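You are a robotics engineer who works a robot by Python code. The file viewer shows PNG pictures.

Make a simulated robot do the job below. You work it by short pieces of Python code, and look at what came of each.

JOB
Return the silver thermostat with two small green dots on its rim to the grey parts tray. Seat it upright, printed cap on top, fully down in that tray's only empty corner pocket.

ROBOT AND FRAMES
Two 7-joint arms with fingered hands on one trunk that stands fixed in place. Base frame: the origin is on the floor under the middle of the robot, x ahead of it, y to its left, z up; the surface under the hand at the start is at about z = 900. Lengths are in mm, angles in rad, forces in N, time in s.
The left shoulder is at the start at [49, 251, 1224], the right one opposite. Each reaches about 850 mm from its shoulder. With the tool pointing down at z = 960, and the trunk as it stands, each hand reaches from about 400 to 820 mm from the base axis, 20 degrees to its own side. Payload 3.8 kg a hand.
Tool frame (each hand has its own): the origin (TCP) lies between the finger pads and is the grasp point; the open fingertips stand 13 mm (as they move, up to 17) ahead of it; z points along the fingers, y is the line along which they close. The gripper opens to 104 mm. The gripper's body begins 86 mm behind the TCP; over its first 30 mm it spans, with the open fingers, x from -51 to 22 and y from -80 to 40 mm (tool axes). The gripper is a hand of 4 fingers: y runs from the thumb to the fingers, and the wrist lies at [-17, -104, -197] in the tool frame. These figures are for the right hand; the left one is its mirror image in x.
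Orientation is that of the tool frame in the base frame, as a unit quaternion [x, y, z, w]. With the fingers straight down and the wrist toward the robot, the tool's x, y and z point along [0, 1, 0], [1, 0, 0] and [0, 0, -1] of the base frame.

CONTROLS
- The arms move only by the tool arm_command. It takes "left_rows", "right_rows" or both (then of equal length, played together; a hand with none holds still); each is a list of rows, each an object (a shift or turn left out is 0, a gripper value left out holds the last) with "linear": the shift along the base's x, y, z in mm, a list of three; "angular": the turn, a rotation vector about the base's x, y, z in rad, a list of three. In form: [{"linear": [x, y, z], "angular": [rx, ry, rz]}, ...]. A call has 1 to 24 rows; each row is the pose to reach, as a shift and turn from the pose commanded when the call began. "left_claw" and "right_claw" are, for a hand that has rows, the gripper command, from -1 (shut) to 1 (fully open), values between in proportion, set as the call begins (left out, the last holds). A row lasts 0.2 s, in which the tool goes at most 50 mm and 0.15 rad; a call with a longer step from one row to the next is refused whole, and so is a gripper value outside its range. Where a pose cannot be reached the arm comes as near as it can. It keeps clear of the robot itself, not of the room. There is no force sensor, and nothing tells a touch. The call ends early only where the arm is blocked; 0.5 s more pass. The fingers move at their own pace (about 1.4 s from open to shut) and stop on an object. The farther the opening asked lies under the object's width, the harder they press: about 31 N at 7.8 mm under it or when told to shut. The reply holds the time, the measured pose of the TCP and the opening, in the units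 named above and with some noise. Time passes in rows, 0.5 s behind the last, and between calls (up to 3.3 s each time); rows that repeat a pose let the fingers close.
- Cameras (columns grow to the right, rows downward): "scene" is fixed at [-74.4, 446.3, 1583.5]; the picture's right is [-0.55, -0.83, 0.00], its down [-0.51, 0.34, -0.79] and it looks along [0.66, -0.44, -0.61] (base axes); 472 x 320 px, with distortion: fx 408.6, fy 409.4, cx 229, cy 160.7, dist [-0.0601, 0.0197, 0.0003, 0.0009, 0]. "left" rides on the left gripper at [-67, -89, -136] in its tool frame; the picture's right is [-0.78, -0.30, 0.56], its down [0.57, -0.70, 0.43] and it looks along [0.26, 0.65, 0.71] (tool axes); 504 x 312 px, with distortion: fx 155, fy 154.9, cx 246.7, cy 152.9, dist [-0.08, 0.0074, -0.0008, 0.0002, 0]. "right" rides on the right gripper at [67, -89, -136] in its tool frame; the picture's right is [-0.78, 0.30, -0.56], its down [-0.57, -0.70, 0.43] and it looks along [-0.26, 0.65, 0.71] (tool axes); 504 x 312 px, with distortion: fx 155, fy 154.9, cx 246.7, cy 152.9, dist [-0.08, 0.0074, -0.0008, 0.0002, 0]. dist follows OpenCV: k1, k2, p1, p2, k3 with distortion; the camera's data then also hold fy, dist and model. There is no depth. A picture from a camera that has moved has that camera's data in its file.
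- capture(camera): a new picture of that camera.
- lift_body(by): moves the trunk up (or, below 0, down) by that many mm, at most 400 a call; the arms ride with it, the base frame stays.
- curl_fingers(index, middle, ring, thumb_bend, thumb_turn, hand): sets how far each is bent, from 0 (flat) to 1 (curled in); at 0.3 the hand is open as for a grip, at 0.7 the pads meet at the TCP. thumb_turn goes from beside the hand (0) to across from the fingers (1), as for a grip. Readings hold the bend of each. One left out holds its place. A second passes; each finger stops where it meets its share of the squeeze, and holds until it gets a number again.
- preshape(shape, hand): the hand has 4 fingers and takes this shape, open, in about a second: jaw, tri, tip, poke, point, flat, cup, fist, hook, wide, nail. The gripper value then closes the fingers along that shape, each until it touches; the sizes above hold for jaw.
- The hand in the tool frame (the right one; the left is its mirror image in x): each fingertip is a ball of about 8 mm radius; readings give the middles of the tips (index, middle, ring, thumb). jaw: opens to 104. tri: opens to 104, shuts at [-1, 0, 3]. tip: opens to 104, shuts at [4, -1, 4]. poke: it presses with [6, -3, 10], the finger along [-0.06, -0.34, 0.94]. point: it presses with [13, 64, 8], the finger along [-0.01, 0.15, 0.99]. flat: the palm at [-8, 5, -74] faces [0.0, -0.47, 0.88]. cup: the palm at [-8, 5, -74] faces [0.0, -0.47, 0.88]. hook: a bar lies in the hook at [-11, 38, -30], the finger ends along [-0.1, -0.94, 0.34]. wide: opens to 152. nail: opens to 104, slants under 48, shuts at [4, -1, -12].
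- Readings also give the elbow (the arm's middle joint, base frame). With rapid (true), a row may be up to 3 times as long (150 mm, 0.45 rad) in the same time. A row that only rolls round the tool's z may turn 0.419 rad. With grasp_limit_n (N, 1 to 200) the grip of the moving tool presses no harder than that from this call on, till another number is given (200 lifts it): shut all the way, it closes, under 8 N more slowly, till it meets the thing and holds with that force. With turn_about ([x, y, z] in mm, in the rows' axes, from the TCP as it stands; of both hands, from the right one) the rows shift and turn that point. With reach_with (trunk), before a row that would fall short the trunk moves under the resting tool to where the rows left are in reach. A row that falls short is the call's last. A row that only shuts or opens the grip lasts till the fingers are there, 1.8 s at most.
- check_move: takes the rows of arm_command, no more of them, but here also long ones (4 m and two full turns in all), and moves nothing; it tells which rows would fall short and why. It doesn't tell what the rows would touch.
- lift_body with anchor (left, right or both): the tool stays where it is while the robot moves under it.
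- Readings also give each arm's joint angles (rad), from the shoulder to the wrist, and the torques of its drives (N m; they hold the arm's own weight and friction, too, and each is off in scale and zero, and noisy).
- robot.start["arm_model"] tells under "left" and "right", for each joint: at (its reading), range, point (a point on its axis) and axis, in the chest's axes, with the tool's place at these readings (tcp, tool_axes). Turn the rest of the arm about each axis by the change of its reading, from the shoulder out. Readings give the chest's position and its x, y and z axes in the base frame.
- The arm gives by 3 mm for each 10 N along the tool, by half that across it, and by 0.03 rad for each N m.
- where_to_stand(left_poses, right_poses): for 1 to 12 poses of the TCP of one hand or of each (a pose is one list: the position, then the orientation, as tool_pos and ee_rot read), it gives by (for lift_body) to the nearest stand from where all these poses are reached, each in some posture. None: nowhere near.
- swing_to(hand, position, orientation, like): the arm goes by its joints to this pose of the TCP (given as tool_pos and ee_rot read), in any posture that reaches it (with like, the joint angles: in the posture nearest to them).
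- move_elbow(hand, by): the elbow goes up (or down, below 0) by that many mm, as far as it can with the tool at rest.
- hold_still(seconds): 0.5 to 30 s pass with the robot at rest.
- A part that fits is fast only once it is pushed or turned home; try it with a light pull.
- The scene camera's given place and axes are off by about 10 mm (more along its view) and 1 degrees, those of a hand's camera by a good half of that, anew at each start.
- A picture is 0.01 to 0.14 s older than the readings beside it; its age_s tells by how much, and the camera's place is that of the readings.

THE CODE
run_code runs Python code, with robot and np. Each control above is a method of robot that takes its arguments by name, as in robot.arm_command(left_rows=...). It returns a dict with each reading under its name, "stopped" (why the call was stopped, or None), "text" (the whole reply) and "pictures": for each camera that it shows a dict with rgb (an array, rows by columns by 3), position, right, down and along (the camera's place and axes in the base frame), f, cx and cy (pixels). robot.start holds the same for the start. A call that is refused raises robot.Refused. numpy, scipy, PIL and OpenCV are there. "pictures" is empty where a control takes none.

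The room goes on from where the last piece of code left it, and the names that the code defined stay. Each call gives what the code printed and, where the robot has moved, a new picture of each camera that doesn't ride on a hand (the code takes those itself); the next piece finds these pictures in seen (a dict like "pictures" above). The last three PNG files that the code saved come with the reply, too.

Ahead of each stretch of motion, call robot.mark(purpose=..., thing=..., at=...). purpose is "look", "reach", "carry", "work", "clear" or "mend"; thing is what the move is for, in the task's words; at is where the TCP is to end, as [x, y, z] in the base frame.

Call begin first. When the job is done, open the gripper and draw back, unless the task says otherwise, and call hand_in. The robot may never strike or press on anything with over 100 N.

Request:
begin()

```text
The code runs in /workdir/runs/start0.
time: 0.0
left_tool_pos: [489.0, 344.5, 1213.9]
left_ee_rot: [0.706, 0.708, 0.0, -0.001]
left_gripper_width: 103.8
left_shape: jaw
left_bend: [0.3, 0.3, 0.3, 0.3, 0.98]
left_fingertips: [[-11.9, 58.8, 3.7], [10.8, 59.5, 3.8], [35.3, 59.8, 0.1], [0.0, -60.2, 1.0]]
left_joint angles: [1.286, 0.887, -0.386, 1.955, 1.108, -2.014, 0.602]
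left_joint torques: [8.87, 2.52, 4.39, 1.3, -0.13, 0.54, 0.0]
left_elbow: [255.8, 493.0, 1173.7]
right_tool_pos: [580.2, -136.9, 1141.3]
right_ee_rot: [0.707, 0.708, -0.001, 0.001]
right_gripper_width: 103.5
right_shape: jaw
right_bend: [0.3, 0.3, 0.3, 0.3, 0.98]
right_fingertips: [[11.8, 58.8, 3.0], [-10.9, 60.1, 4.5], [-35.3, 58.8, 0.1], [-0.5, -59.7, 1.3]]
right_joint angles: [1.218, 0.225, -0.538, 1.723, 0.473, -2.019, 0.623]
right_joint torques: [11.8, -0.46, 3.94, 2.81, -0.26, 0.6, 0.19]
right_elbow: [346.3, -309.5, 1116.3]
trunk travel left (down, up): [-375.0, 381.0]
chest position: [33.0, 2.3, 1223.3]
chest axes: [[0.9968, 0.0003, -0.08], [-0.0004, 1.0, -0.0008], [0.08, 0.0008, 0.9968]]
at 0 s; pictures: scene
```

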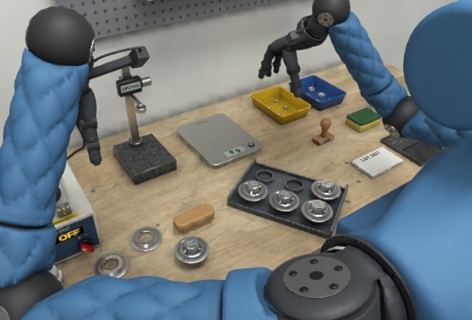

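```python
from PIL import Image
import cv2
print(robot.start.keys())
print({k:v for k,v in robot.start['pictures']['scene'].items() if k!='rgb'})
def save(p,name,s=3,box=None):
    im=Image.fromarray(p['rgb'])
    if box: im=im.crop(box)
    im=im.resize((int(im.width*s),int(im.height*s)),Image.BICUBIC); im.save(name)
S=robot.capture(camera='scene')['pictures']['scene']
L=robot.capture(camera='left')['pictures']['left']
R=robot.capture(camera='right')['pictures']['right']
save(S,'s.png',3);save(L,'l.png',3);save(R,'r.png',3)
for p in (L,R): print({k:v for k,v in p.items() if k!='rgb'})
print(robot.start['arm_model'])
```

```text
dict_keys(['stopped', 'text', 'time', 'left_tool_pos', 'left_ee_rot', 'left_gripper_width', 'left_shape', 'left_bend', 'left_fingertips', 'left_joint angles', 'left_joint torques', 'left_elbow', 'right_tool_pos', 'right_ee_rot', 'right_gripper_width', 'right_shape', 'right_bend', 'right_fingertips', 'right_joint angles', 'right_joint torques', 'right_elbow', 'trunk travel left (down, up)', 'chest position', 'chest axes', 'pictures', 'arm_model'])
{'position': array([ -74.4,  446.3, 1583.5]), 'right': array([-0.5528, -0.8333,  0.    ]), 'down': array([-0.5113,  0.3392, -0.7896]), 'along': array([ 0.658 , -0.4365, -0.6136]), 'f': 408.6, 'cx': 229.0, 'cy': 160.7, 'fy': 409.4, 'dist': array([-0.0601,  0.0197,  0.0003,  0.0009,  0.    ]), 'model': 'radial', 'age_s': 0.089}
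{'position': array([ 400.6,  278.1, 1347.8]), 'right': array([-0.2957, -0.7767, -0.5561]), 'down': array([-0.7023,  0.5714, -0.4246]), 'along': array([ 0.6476,  0.265 , -0.7145]), 'f': 155.0, 'cx': 246.7, 'cy': 152.9, 'fy': 154.9, 'dist': array([-0.08  ,  0.0074, -0.0008,  0.0002,  0.    ]), 'model': 'radial', 'age_s': 0.048}
{'position': array([ 492.4,  -68.6, 1278.4]), 'right': array([ 0.2981, -0.7738,  0.5589]), 'down': array([-0.7015, -0.5747, -0.4215]), 'along': array([ 0.6473, -0.2664, -0.7141]), 'f': 155.0, 'cx': 246.7, 'cy': 152.9, 'fy': 154.9, 'dist': array([-0.08  ,  0.0074, -0.0008,  0.0002,  0.    ]), 'model': 'radial', 'age_s': 0.037}
{'left': {'at': [1.28596, 0.88733, -0.38537, 1.95529, 1.10741, -2.01481, 0.60144], 'range': [[-1.15192, 2.96706], [-0.40143, 2.56563], [-2.56563, 2.56563], [0.03491, 2.51327], [-2.86234, 2.86234], [-2.00713, 2.00713], [-3.00197, 3.00197]], 'point': [[15.6, 180.7, 0.8], [15.5, 249.7, 0.8], [74.2, 324.7, -16.1], [227.0, 492.7, -31.5], [275.4, 462.6, 50.3], [330.1, 359.0, 215.4], [366.7, 359.1, 174.3]], 'axis': [[0.0001, -1.0, -0.0008], [0.2775, -0.0007, 0.9607], [-0.6067, -0.7755, 0.1746], [0.586, -0.5847, -0.561], [-0.2704, 0.5116, -0.8156], [-0.4215, -0.8245, -0.3774], [-0.6655, -0.0014, 0.7464]], 'slides': [False, False, False, False, False, False, False], 'tcp': [450.4, 342.6, 28.1], 'tool_axes': [[-0.001, 1.0, 0.001], [0.9966, 0.0009, 0.0823], [0.0823, 0.0011, -0.9966]]}, 'right': {'at': [1.21911, 0.22427, -0.53721, 1.72229, 0.47368, -2.01865, 0.62343], 'range': [[-1.15192, 2.96706], [-0.40143, 2.56563], [-2.56563, 2.56563], [0.03491, 2.51327], [-2.86234, 2.86234], [-2.00713, 2.00713], [-3.00197, 3.00197]], 'point': [[15.6, -182.6, 0.5], [15.6, -251.6, 0.4], [104.2, -273.1, -31.8], [322.9, -308.5, -84.1], [376.0, -262.7, -13.2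], [428.0, -156.2, 150.8], [464.6, -156.1, 109.8]], 'axis': [[0.0001, -1.0, -0.0008], [-0.3412, 0.0007, -0.94], [0.9165, -0.2222, -0.3328], [-0.005, -0.838, 0.5456], [0.2573, 0.5262, 0.8105], [0.4363, -0.8116, 0.3884], [0.6657, 0.0008, -0.7462]], 'slides': [False, False, False, False, False, False, False], 'tcp': [548.3, -139.2, -36.4], 'tool_axes': [[-0.0008, 1.0, 0.0003], [0.9966, 0.0008, 0.0826], [0.0826, 0.0004, -0.9966]]}}
at 0 s; pictures: s.png, l.png, r.png
```

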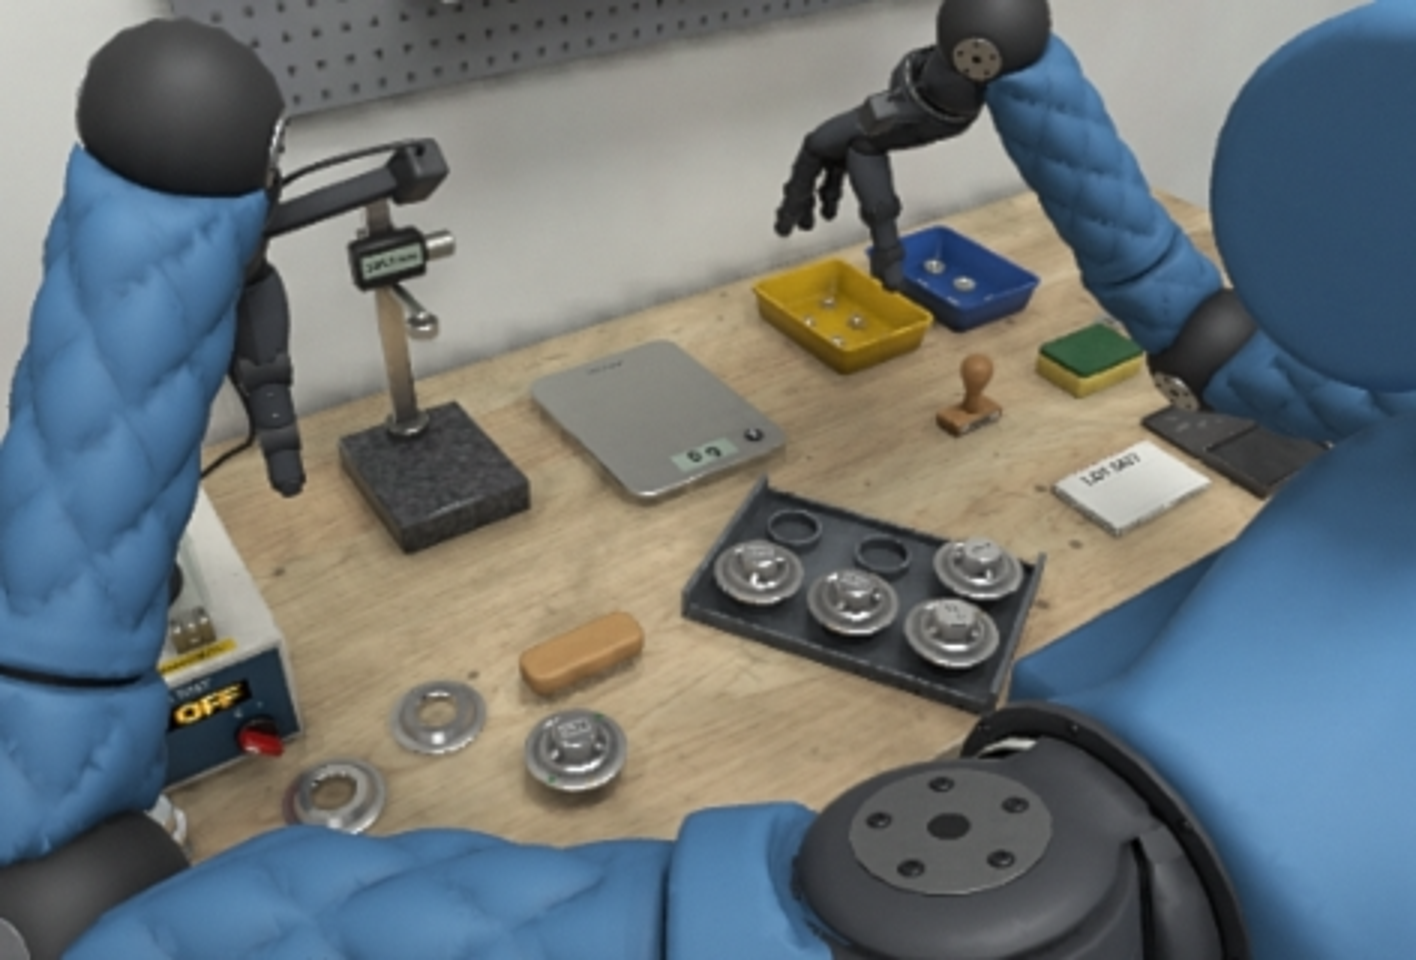

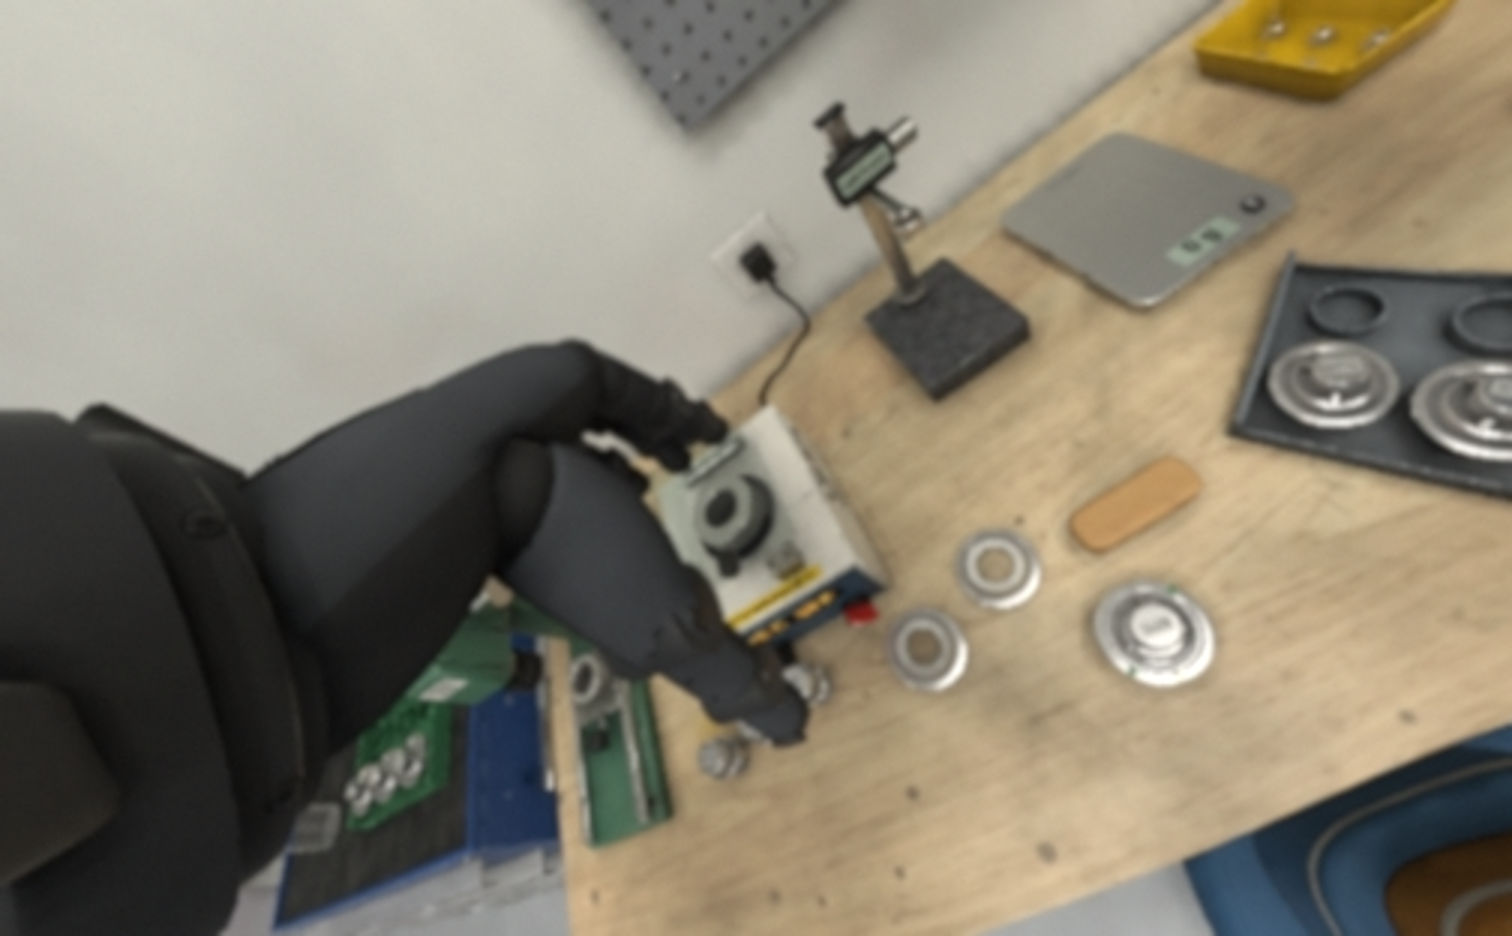

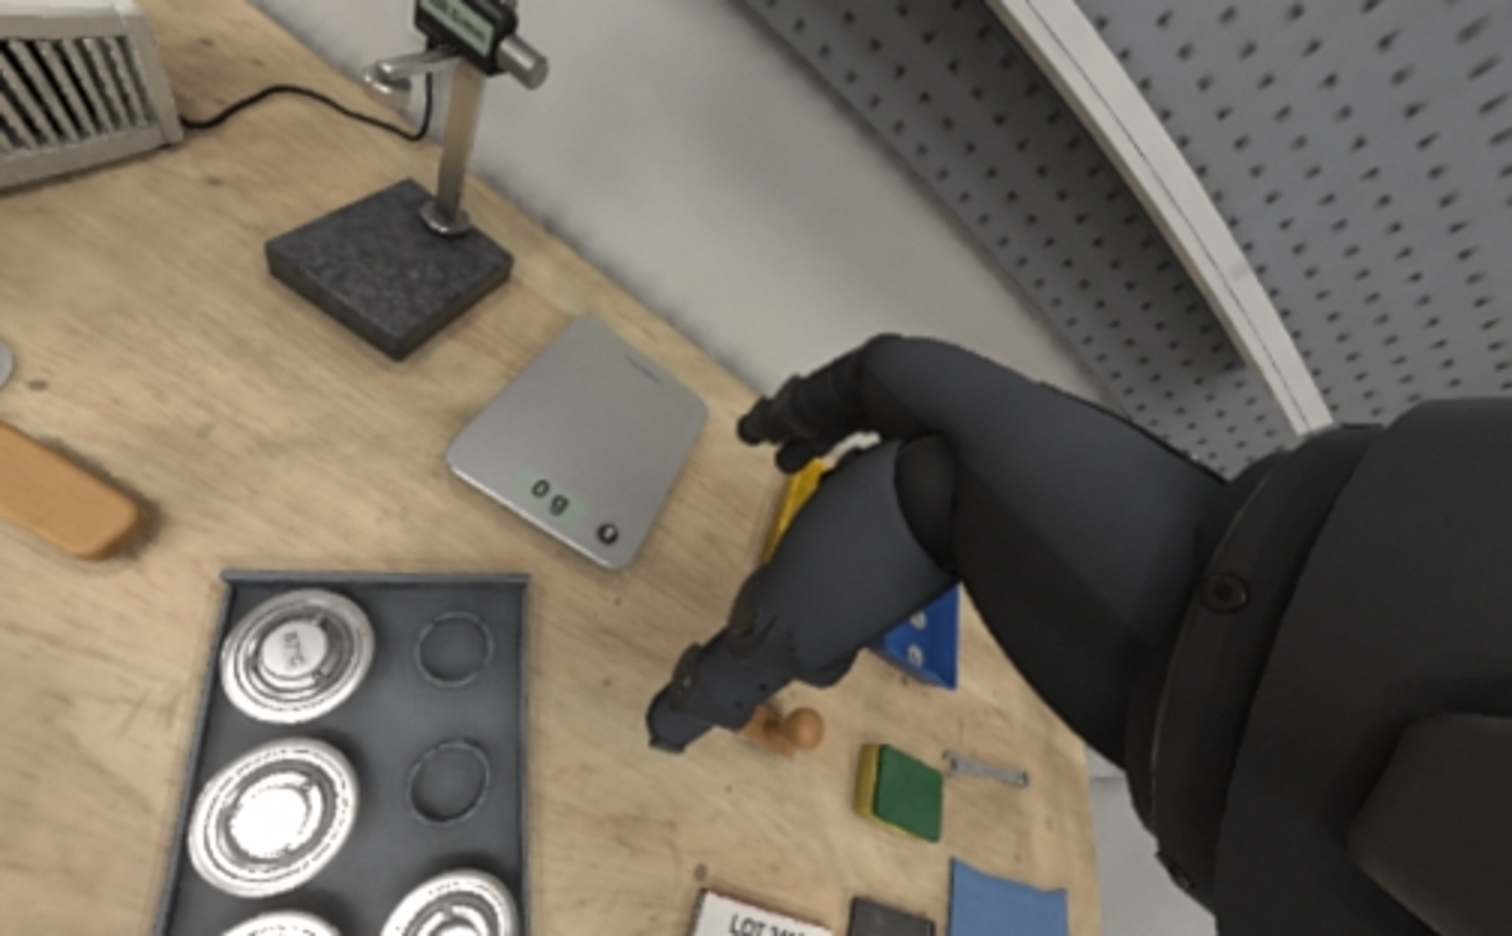

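```python
def avg(cam,n=6):
    ps=[robot.capture(camera=cam)['pictures'][cam] for _ in range(n)]
    p=dict(ps[0]); p['rgb']=np.mean([q['rgb'].astype(float) for q in ps],0).round().astype(np.uint8)
    for k in ('position','right','down','along'): p[k]=np.mean([q[k] for q in ps],0)
    return p
S0=avg('scene');L0=avg('left');R0=avg('right')
from PIL import ImageDraw
def crop(p,box,s=10,pts=None,grid=10,curves=None,gam=1):
    a=p['rgb']
    if gam!=1: a=(255*(a/255.)**gam).astype(np.uint8)
    im=Image.fromarray(a).crop(box); im=im.resize((im.width*s,im.height*s),Image.BICUBIC)
    d=ImageDraw.Draw(im)
    f=lambda u,v:((u-box[0]+.5)*s,(v-box[1]+.5)*s)
    if grid:
        for u in range(-(-box[0]//grid)*grid,box[2],grid):
            x=f(u,0)[0]; d.line([(x,0),(x,8)],fill=(255,0,0)); d.text((x+2,8),str(u),fill=(255,0,0))
        for v in range(-(-box[1]//grid)*grid,box[3],grid):
            y=f(0,v)[1]; d.line([(0,y),(8,y)],fill=(255,0,0)); d.text((9,y-4),str(v),fill=(255,0,0))
    for q in (pts if pts is not None else []):
        x,y=f(*q); d.ellipse([x-2,y-2,x+2,y+2],fill=(255,0,255))
    cols=[(255,0,0),(0,255,0),(0,200,255),(255,255,0),(255,0,255)]
    for i,c in enumerate(curves or []):
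        d.line([f(*q) for q in c],fill=cols[i%5],width=1)
    return im
crop(S0,(160,220,225,280),16).save('a.png')
crop(S0,(220,150,355,245),10).save('b.png')
crop(L0,(350,180,420,240),16).save('c.png')
```

```text
at 0 s; pictures: a.png, b.png, c.png
```

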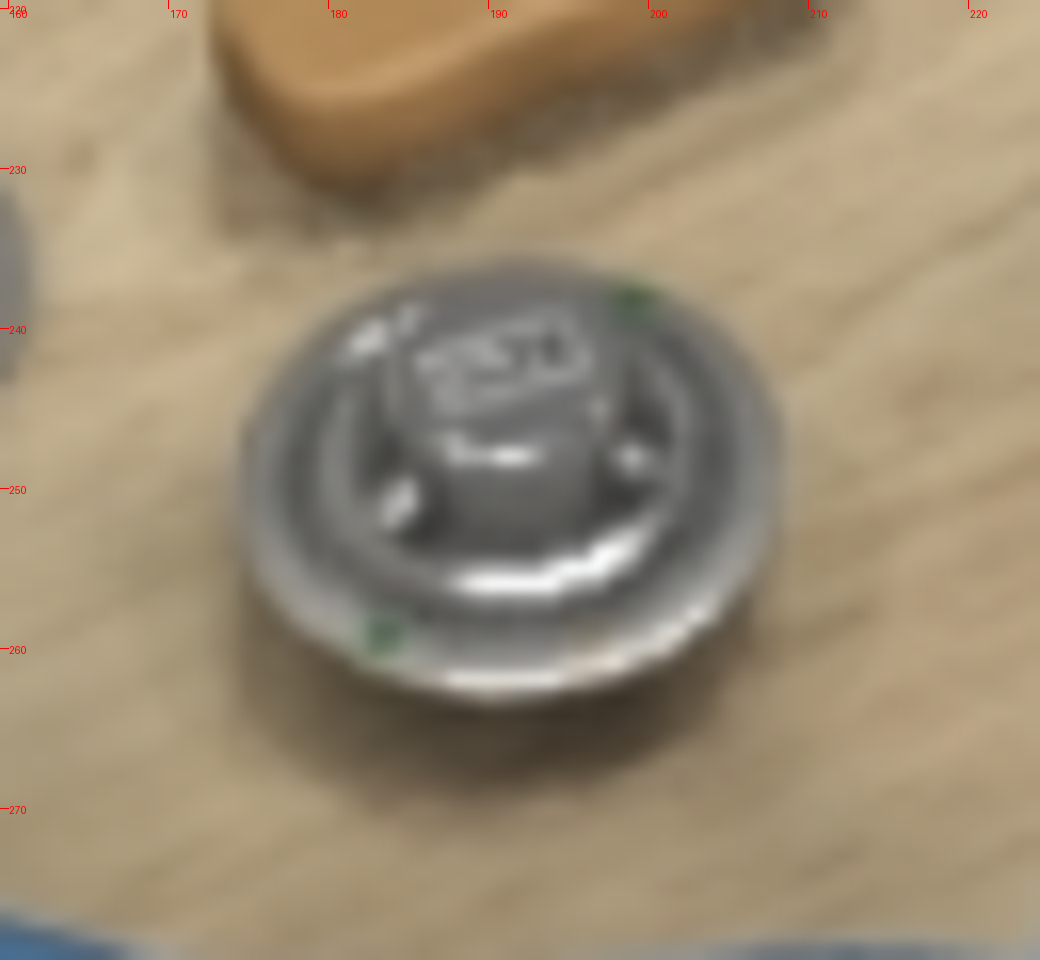

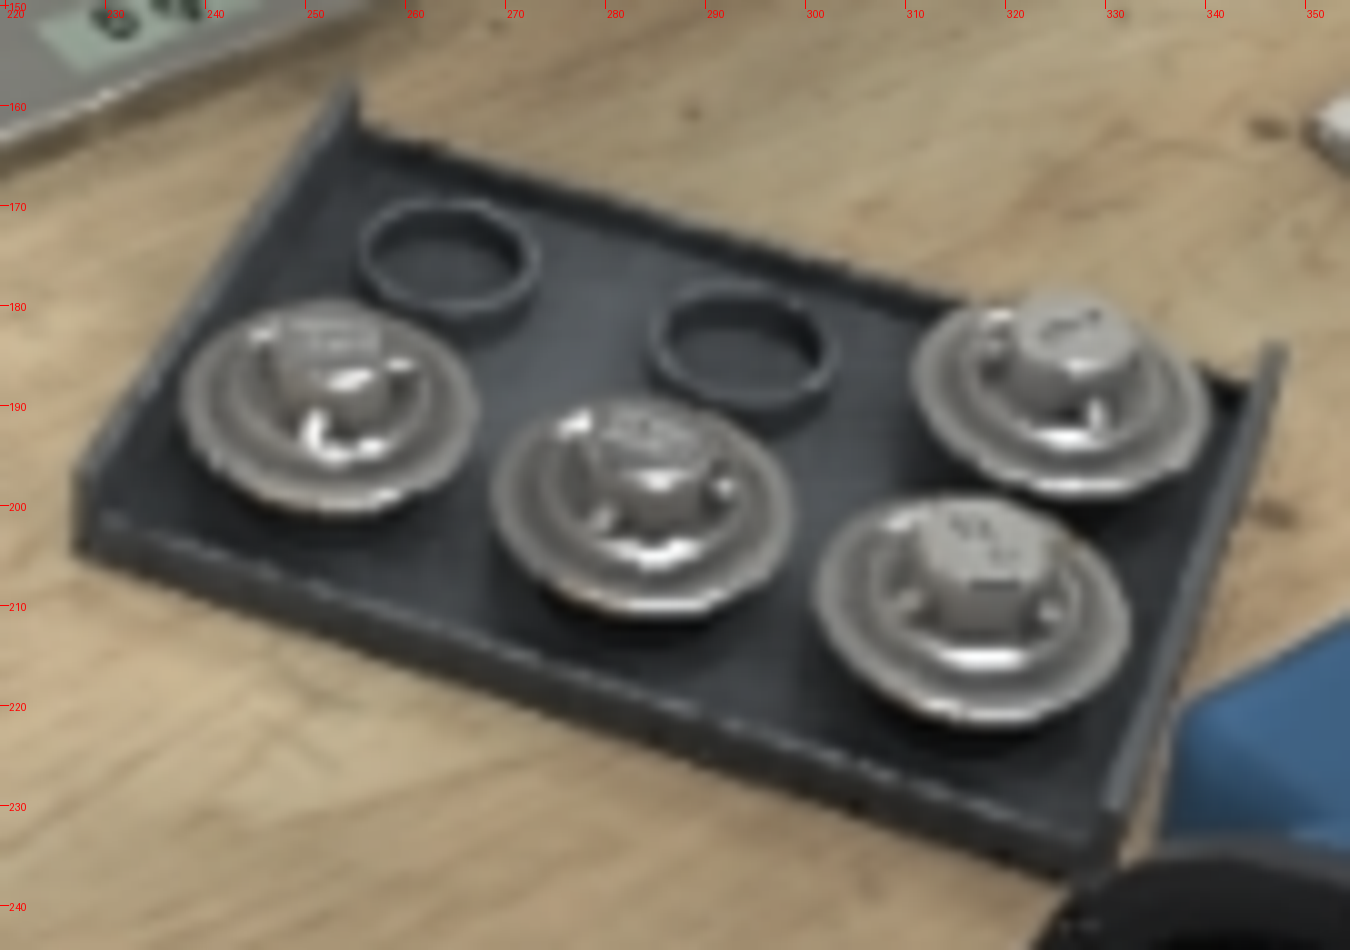

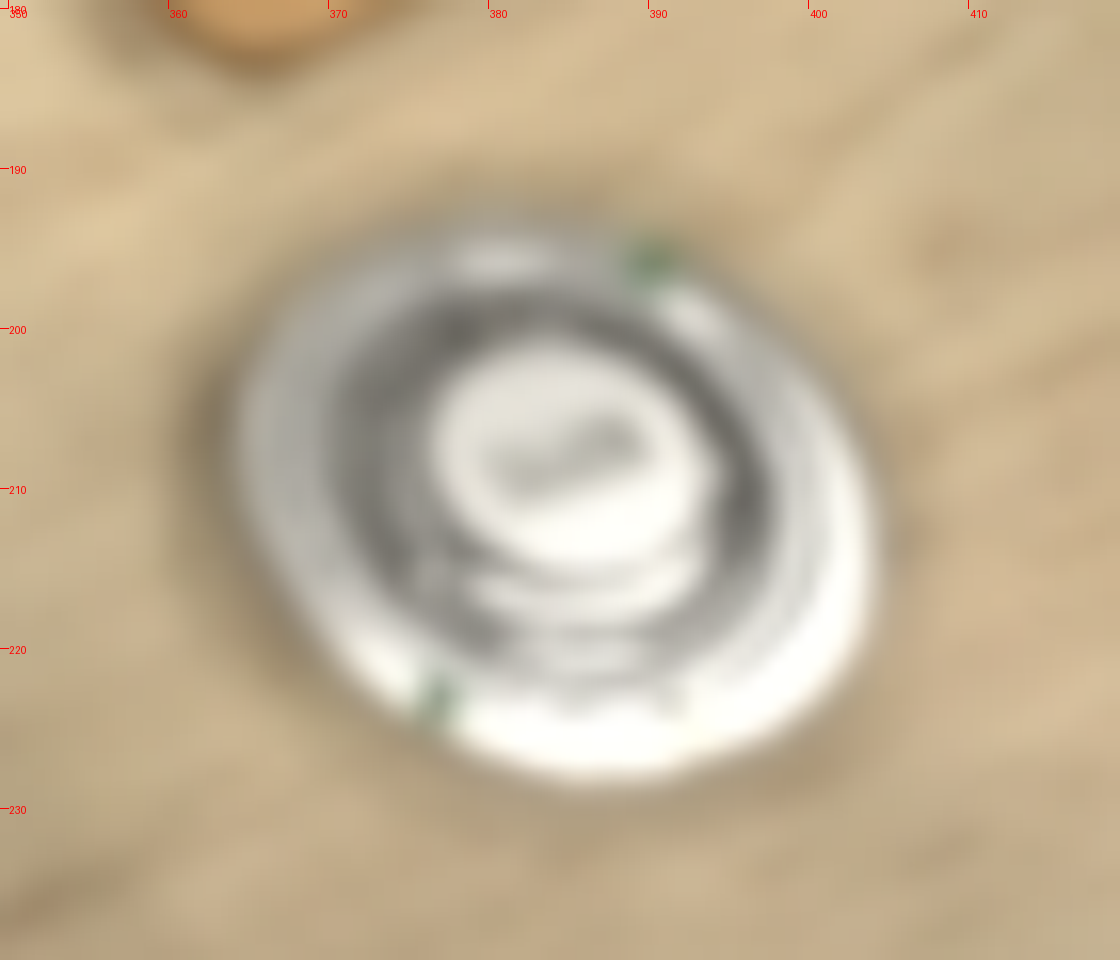

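```python
crop(R0,(45,175,195,312),8,gam=.8).save('a.png')
crop(L0,(395,70,504,175),11,gam=.8).save('b.png')
crop(L0,(180,185,330,295),8).save('c.png')
def ray(p,u,v):
    K=np.array([[p['f'],0,p['cx']],[0,p['fy'],p['cy']],[0,0,1.]])
    x,y=cv2.undistortPointsIter(np.array([[[u,v]]],float),K,np.array(p['dist'],float),None,None,(3,100,1e-9))[0,0]
    d=p['right']*x+p['down']*y+p['along']; return d/np.linalg.norm(d)
def onz(p,u,v,z):
    d=ray(p,u,v); return p['position']+d*(z-p['position'][2])/d[2]
def proj(p,P):
    P=np.atleast_2d(P)-p['position']; x=P@p['right']/(P@p['along']); y=P@p['down']/(P@p['along'])
    k1,k2,p1,p2,k3=p['dist']; r2=x*x+y*y; g=1+k1*r2+k2*r2*r2+k3*r2**3
    xd=x*g+2*p1*x*y+p2*(r2+2*x*x); yd=y*g+p1*(r2+2*y*y)+2*p2*x*y
    return np.c_[p['f']*xd+p['cx'],p['fy']*yd+p['cy']]
def tri(*obs):
    A=np.zeros((3,3));b=np.zeros(3)
    for p,u,v in obs:
        d=ray(p,u,v);M=np.eye(3)-np.outer(d,d);A+=M;b+=M@p['position']
    X=np.linalg.solve(A,b); return X.round(1),[ (proj(p,X)[0]-[u,v]).round(1) for p,u,v in obs]
print(tri((S0,199,238.3),(L0,390.1,195.8)))
print(tri((S0,183.3,259),(L0,376.8,223.2)))
print(tri((S0,190.6,242.3),(L0,384.8,207.8)))
print(tri((S0,264.3,175.2),(L0,448.5,102.5),(R0,151,216)))
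```

```text
(array([442.7, 177.1, 927. ]), [array([ 0.9, -0.4]), array([-1. ,  0.3])])
(array([410.5, 232.7, 930. ]), [array([ 0.7, -0.2]), array([-0.8,  0.1])])
(array([426.9, 204.9, 947.1]), [array([ 0.9, -0.3]), array([-1.1,  0.3])])
(array([539.2, -70.5, 918.5]), [array([ 0.7, -0.3]), array([0.5, 0.8]), array([ 0.3, -1.6])])
at 0 s; pictures: a.png, b.png, c.png
```

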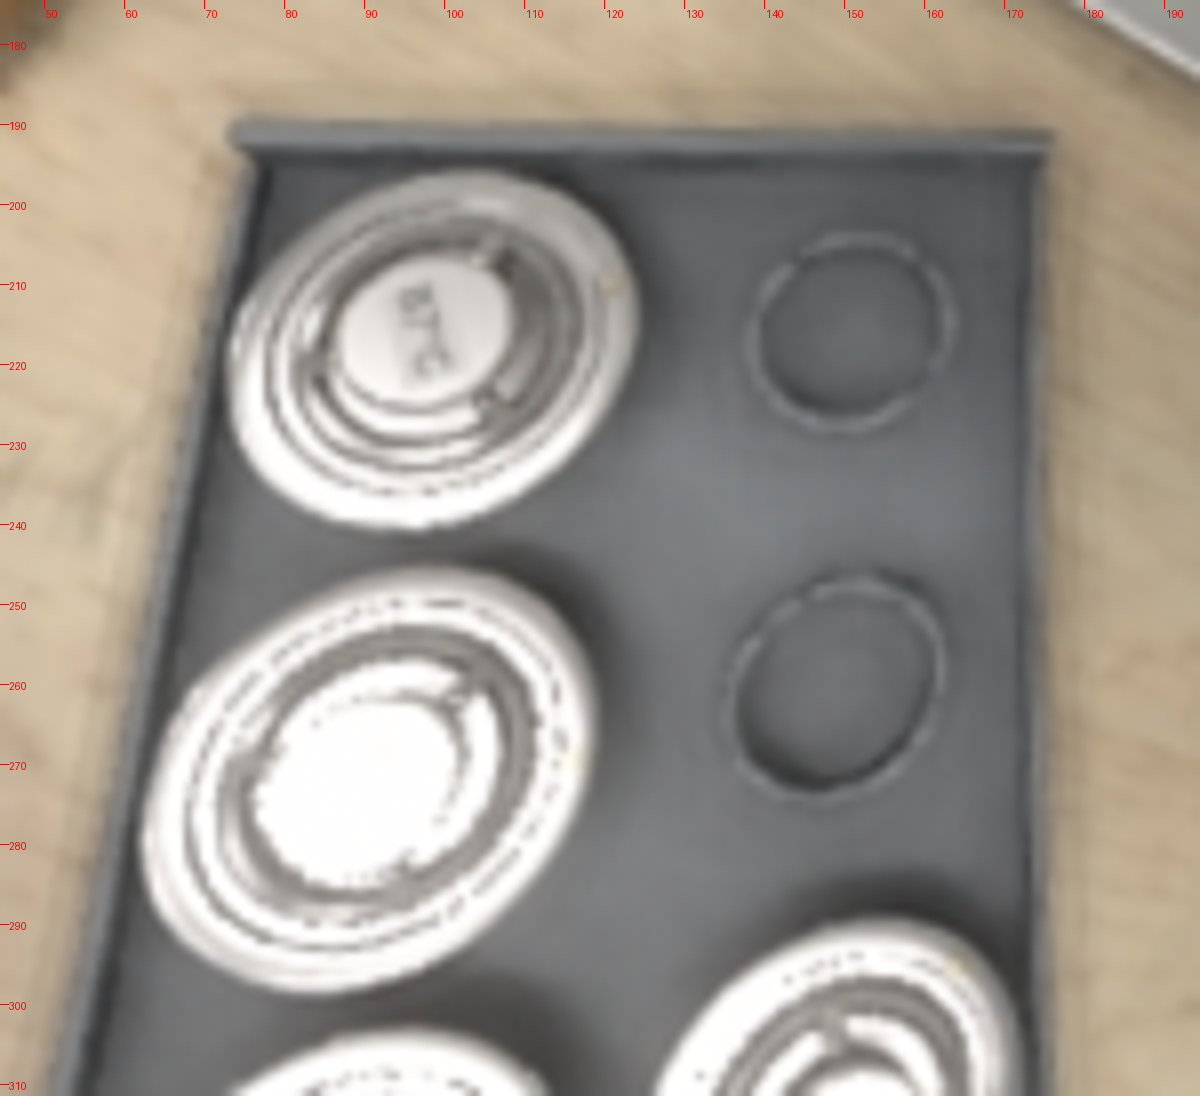

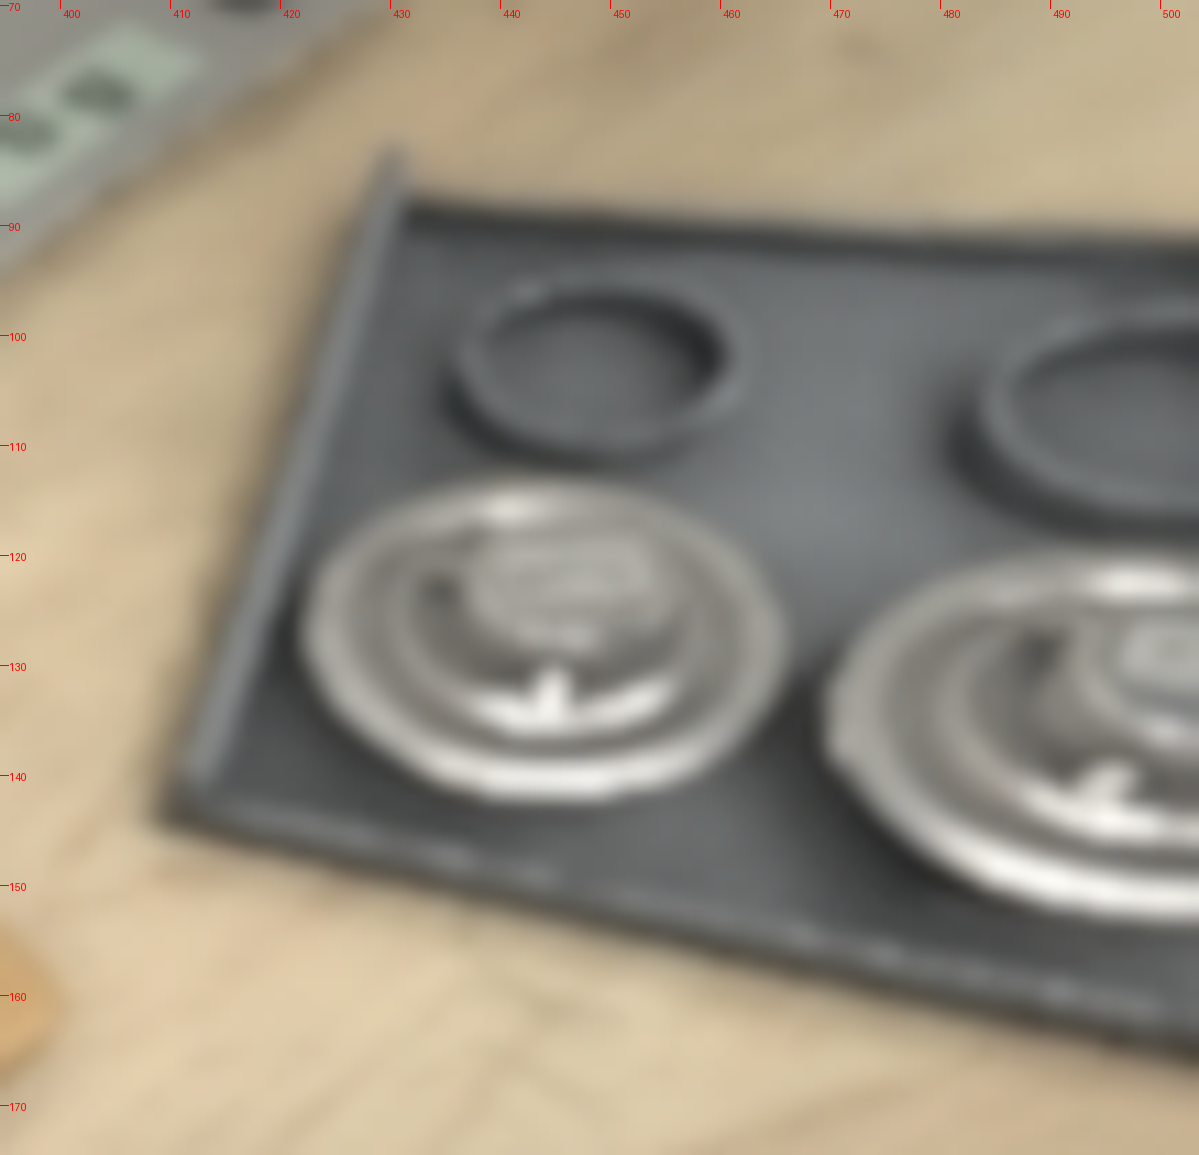

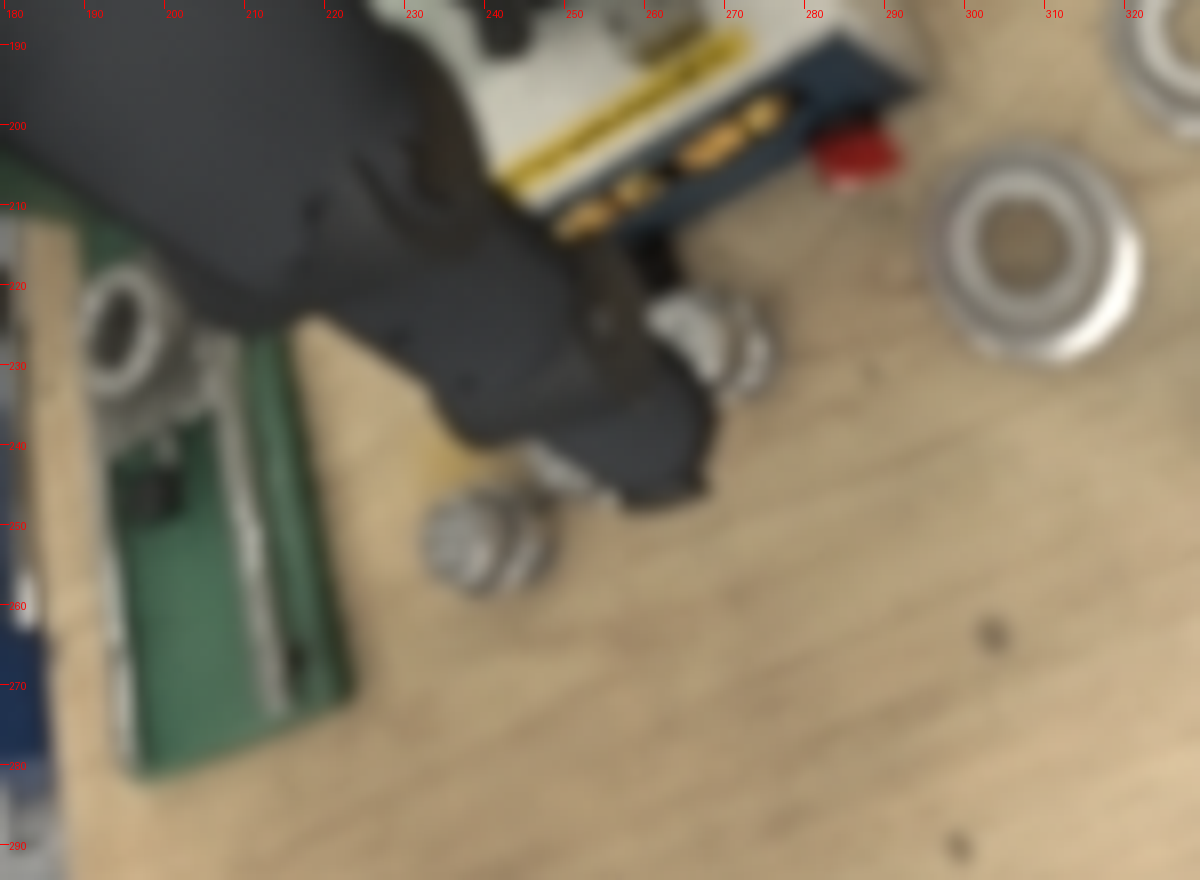

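```python
def ortho(p,z,x0=280,x1=860,y0=-330,y1=420,res=1.0):
    xs=np.arange(x1,x0,-res);ys=np.arange(y1,y0,-res)
    Y,X=np.meshgrid(ys,xs)
    P=np.c_[X.ravel(),Y.ravel(),np.full(X.size,z)]
    uv=proj(p,P); Q=P-p['position']; al=Q@p['along']
    r2=((Q@p['right'])**2+(Q@p['down'])**2)/al**2
    uv[(al<=0)|(r2>7)]=-100
    m=uv.reshape(X.shape+(2,)).astype(np.float32)
    return cv2.remap(p['rgb'],m[...,0],m[...,1],cv2.INTER_CUBIC)
for n,p in (('a',S0),('b',L0),('c',R0)):
    Image.fromarray(ortho(p,900,res=.6)).save(n+'.png')
```

```text
at 0 s; pictures: a.png, b.png, c.png
```

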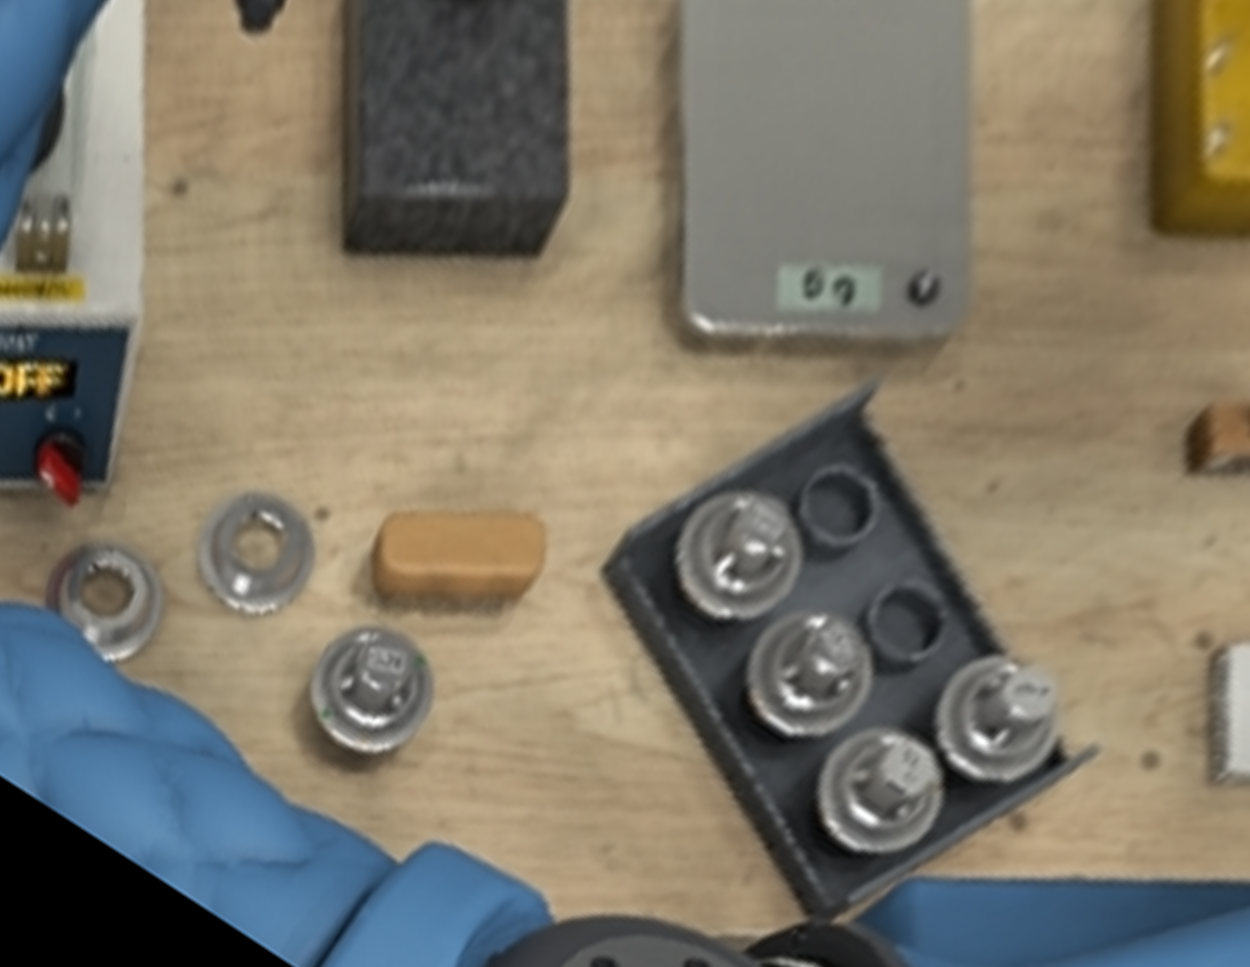

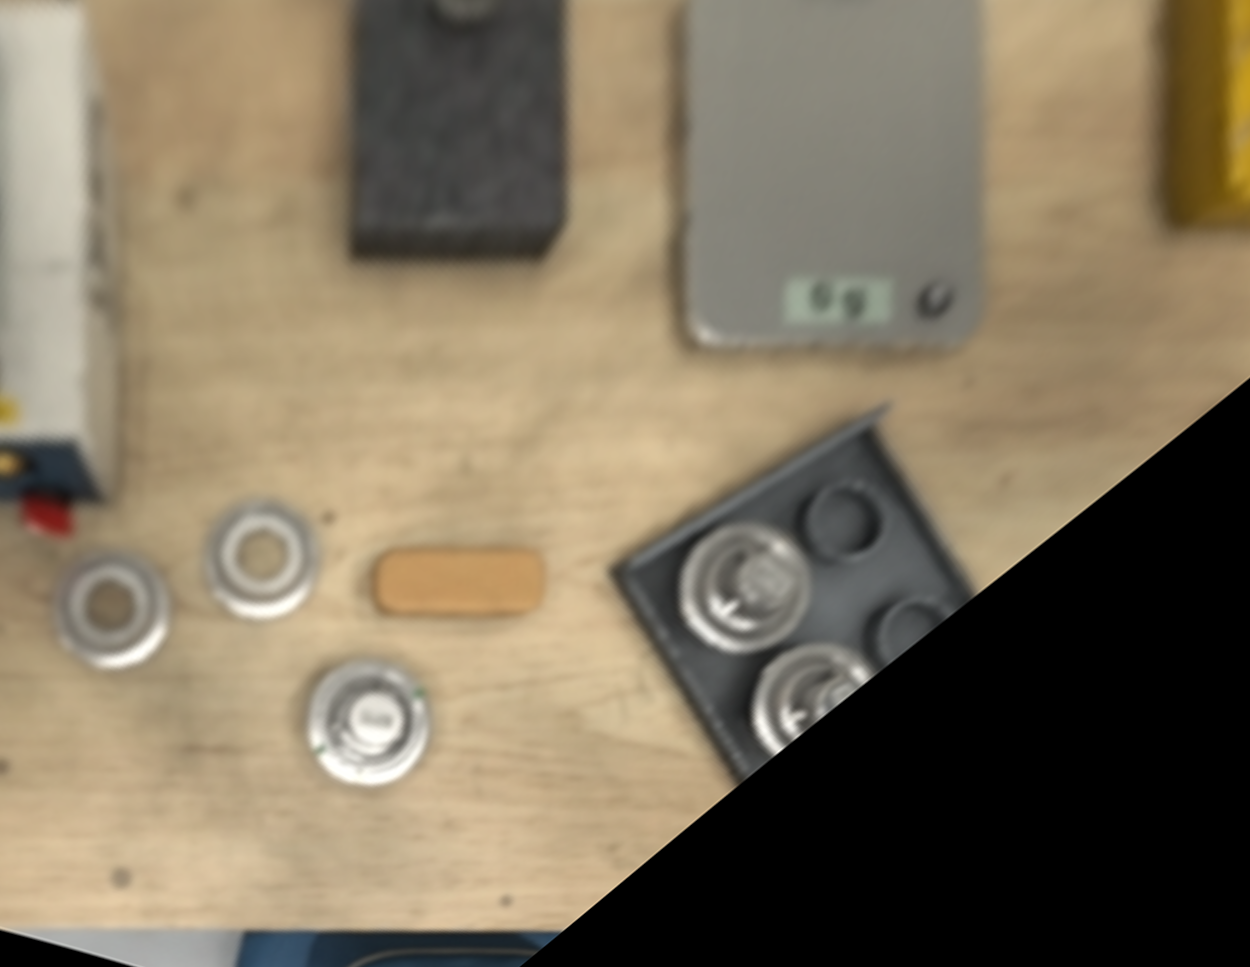

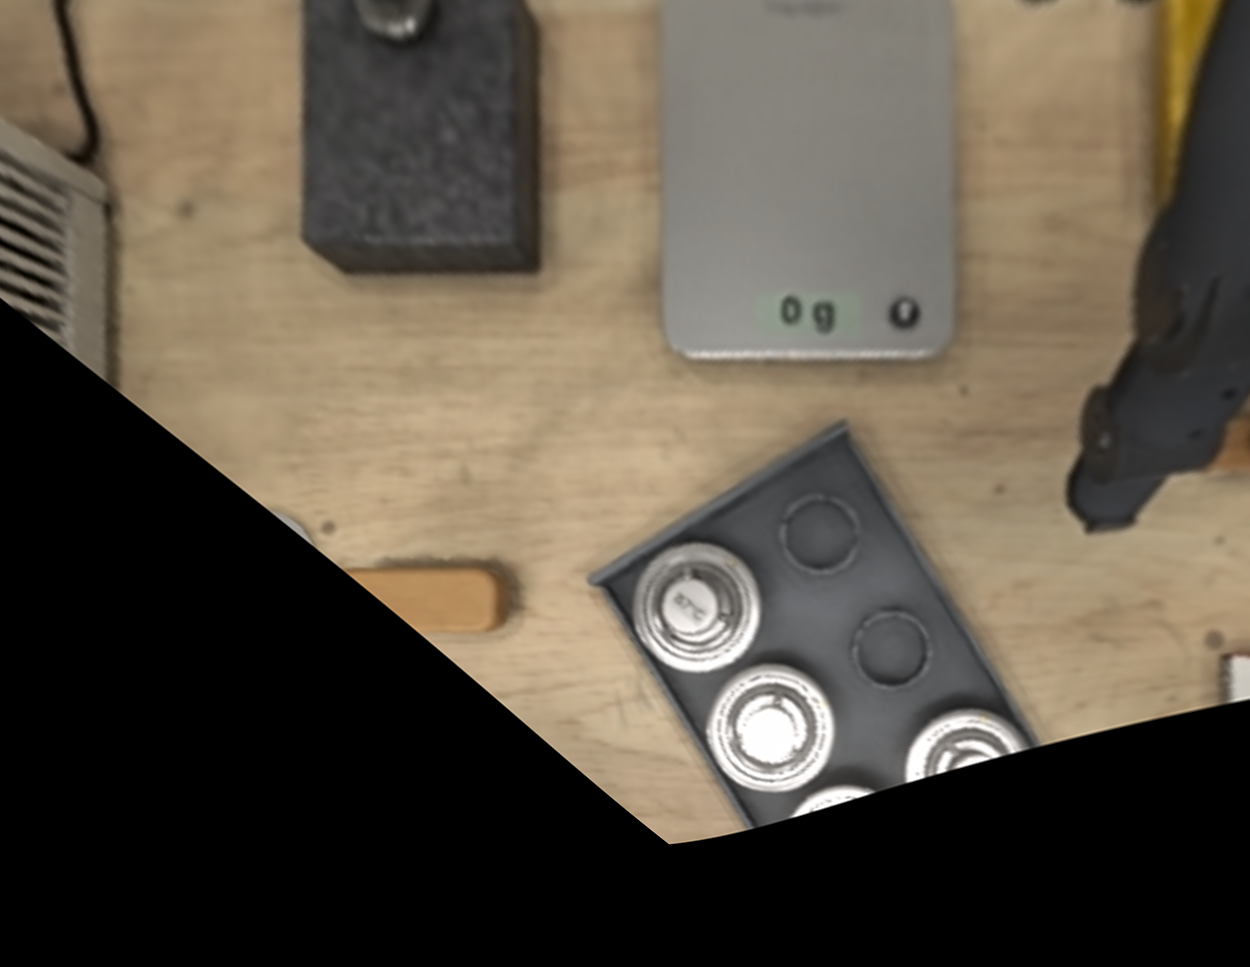

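```python
from scipy.optimize import least_squares
from scipy.spatial.transform import Rotation as Rot
def o2p(p,c,r): return proj(p,[860-.6*r,420-.6*c,900])[0]
O={n:cv2.cvtColor(ortho(p,900,res=.6),cv2.COLOR_RGB2GRAY).astype(np.float32) for n,p in (('S',S0),('L',L0),('R',R0))}
H={n:cv2.GaussianBlur(a,(0,0),3)-cv2.GaussianBlur(a,(0,0),12) for n,a in O.items()}
def refine(n0,c0,n1,c1,w=22,s=6):
    T=H[n0][c0[1]-w:c0[1]+w+1,c0[0]-w:c0[0]+w+1]; I=H[n1][c1[1]-w-s:c1[1]+w+s+1,c1[0]-w-s:c1[0]+w+s+1]
    m=cv2.matchTemplate(I,T,cv2.TM_CCOEFF_NORMED); m=cv2.resize(m,None,fx=5,fy=5,interpolation=cv2.INTER_CUBIC)
    r,c=np.unravel_index(m.argmax(),m.shape); return (c1[0]+(c-2)/5-s,c1[1]+(r-2)/5-s),m.max()
F=[(1,dict(S=(180,187),L=(186,199),R=(186,209)),18),(1,dict(S=(322,513),L=(328,517),R=(328,527)),9),
(1,dict(S=(960,384),L=(970,381),R=(964,390)),18),(1,dict(S=(994,486),L=(1006,478),R=(999,489)),22),(1,dict(S=(1204,639),R=(1214,639)),10),
(1,dict(S=(461,463),L=(466,463),R=(464,473)),28),(1,dict(S=(620,712),L=(628,712),R=(622,716)),26),
(1,dict(S=(500,690),L=(505,690)),35),(1,dict(S=(404,345),L=(409,352),R=(407,360)),35),
(0,dict(S=(829,290),L=(839,300),R=(809,314)),24),(0,dict(S=(924,288),L=(934,299),R=(904,313)),20)]
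C0=dict(S=S0,L=L0,R=R0)
feats=[]
for tb,d,w in F:
    ob={'S':o2p(S0,*d['S'])}
    for n in d:
        if n=='S':continue
        c,q=refine('S',d['S'],n,d[n],w); print(d['S'],n,np.round(c,1),round(float(q),2))
        if q>.55: ob[n]=o2p(C0[n],*c)
    if len(ob)>1: feats.append((tb,ob))
feats+=[(0,dict(S=(199,238.3),L=(390.1,195.8))),(0,dict(S=(183.3,259),L=(376.8,223.2))),(0,dict(S=(264.3,175.2),L=(448.8,102.6),R=(150.8,215.8)))]
def adj(p,x):
    q=dict(p); M=np.c_[p['right'],p['down'],p['along']]; M2=M@Rot.from_rotvec(x[3:6]).as_matrix()
    q['position']=p['position']+M@x[:3]; q['right'],q['down'],q['along']=M2.T; return q
X0=np.array([tri(*[(C0[n],*uv) for n,uv in ob.items()])[0] for tb,ob in feats])
def res(x):
    C={n:adj(C0[n],x[6*i:6*i+6]) for i,n in enumerate('SLR')}; zt=x[18]; X=x[19:].reshape(-1,3); r=[]
    for (tb,ob),P in zip(feats,X):
        for n,uv in ob.items(): r+=list((proj(C[n],P)[0]-uv)/.35)
        if tb: r.append((P[2]-zt)/.1)
    r+=list(x[:6]/[6,6,10,.01,.01,.01])+list(x[6:12]/[3,3,4,.006,.006,.006])+list(x[12:18]/[3,3,4,.006,.006,.006])+[(zt-900)/5]
    return np.array(r)
sol=least_squares(res,np.r_[np.zeros(18),900,X0.ravel()],x_scale='jac')
x=sol.x; print(x[:18].reshape(3,6).round(4),x[18],sol.cost); print(x[19:].reshape(-1,3).round(1))
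cal={n:x[6*i:6*i+6] for i,n in enumerate('SLR')}
S1,L1,R1=[adj(C0[n],cal[n]) for n in 'SLR']
```

```text
(180, 187) L [187.6 196.6] 0.93
(180, 187) R [187.4 208.6] 0.99
(322, 513) L [327.8 516.8] 1.0
(322, 513) R [328.8 525.6] 0.99
(960, 384) L [969.8 379.6] 0.66
(960, 384) R [964.4 387.8] 0.95
(994, 486) L [1006.4  479.8] 0.97
(994, 486) R [1000.8  487.8] 0.98
(1204, 639) R [1214.6  638.4] 0.98
(461, 463) L [466.6 465.4] 0.97
(461, 463) R [465.8 474.6] 0.98
(620, 712) L [625.4 711.4] 0.93
(620, 712) R [623.8 719.2] 0.89
(500, 690) L [506.6 690.4] 0.98
(404, 345) L [409.6 348.6] 0.96
(404, 345) R [408.6 359.4] 0.98
(829, 290) L [837.4 303.2] 0.97
(829, 290) R [807.6 316.2] 0.94
(924, 288) L [934.6 300.4] 0.96
(924, 288) R [904.6 312.2] 0.92
[[-2.5446e+00  3.8773e+00  3.9514e+00  3.3000e-03  4.3000e-03 -9.7000e-03]
 [ 3.3060e-01  7.0220e-01 -1.4317e+00 -3.5000e-03 -2.0000e-03  1.7000e-03]
 [ 1.1360e+00 -6.0890e-01  7.0490e-01  2.1000e-03 -8.0000e-04  5.3000e-03]] 900.7831775762437 4.2041699378824635
[[ 739.2  309.9  900.8]
 [ 547.6  224.7  900.8]
 [ 629.2 -157.8  900.8]
 [ 569.1 -179.4  900.8]
 [ 478.6 -306.6  900.8]
 [ 578.1  141.9  900.8]
 [ 430.9   46.7  900.8]
 [ 443.5  117.9  900.8]
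 [ 647.7  176.3  900.8]
 [ 663.6  -64.3  919.2]
 [ 665.3 -119.6  919.5]
 [ 440.   176.9  927.3]
 [ 407.7  232.3  930.4]
 [ 539.   -70.3  918. ]]
at 0 s; pictures: none, as the robot has not moved
```

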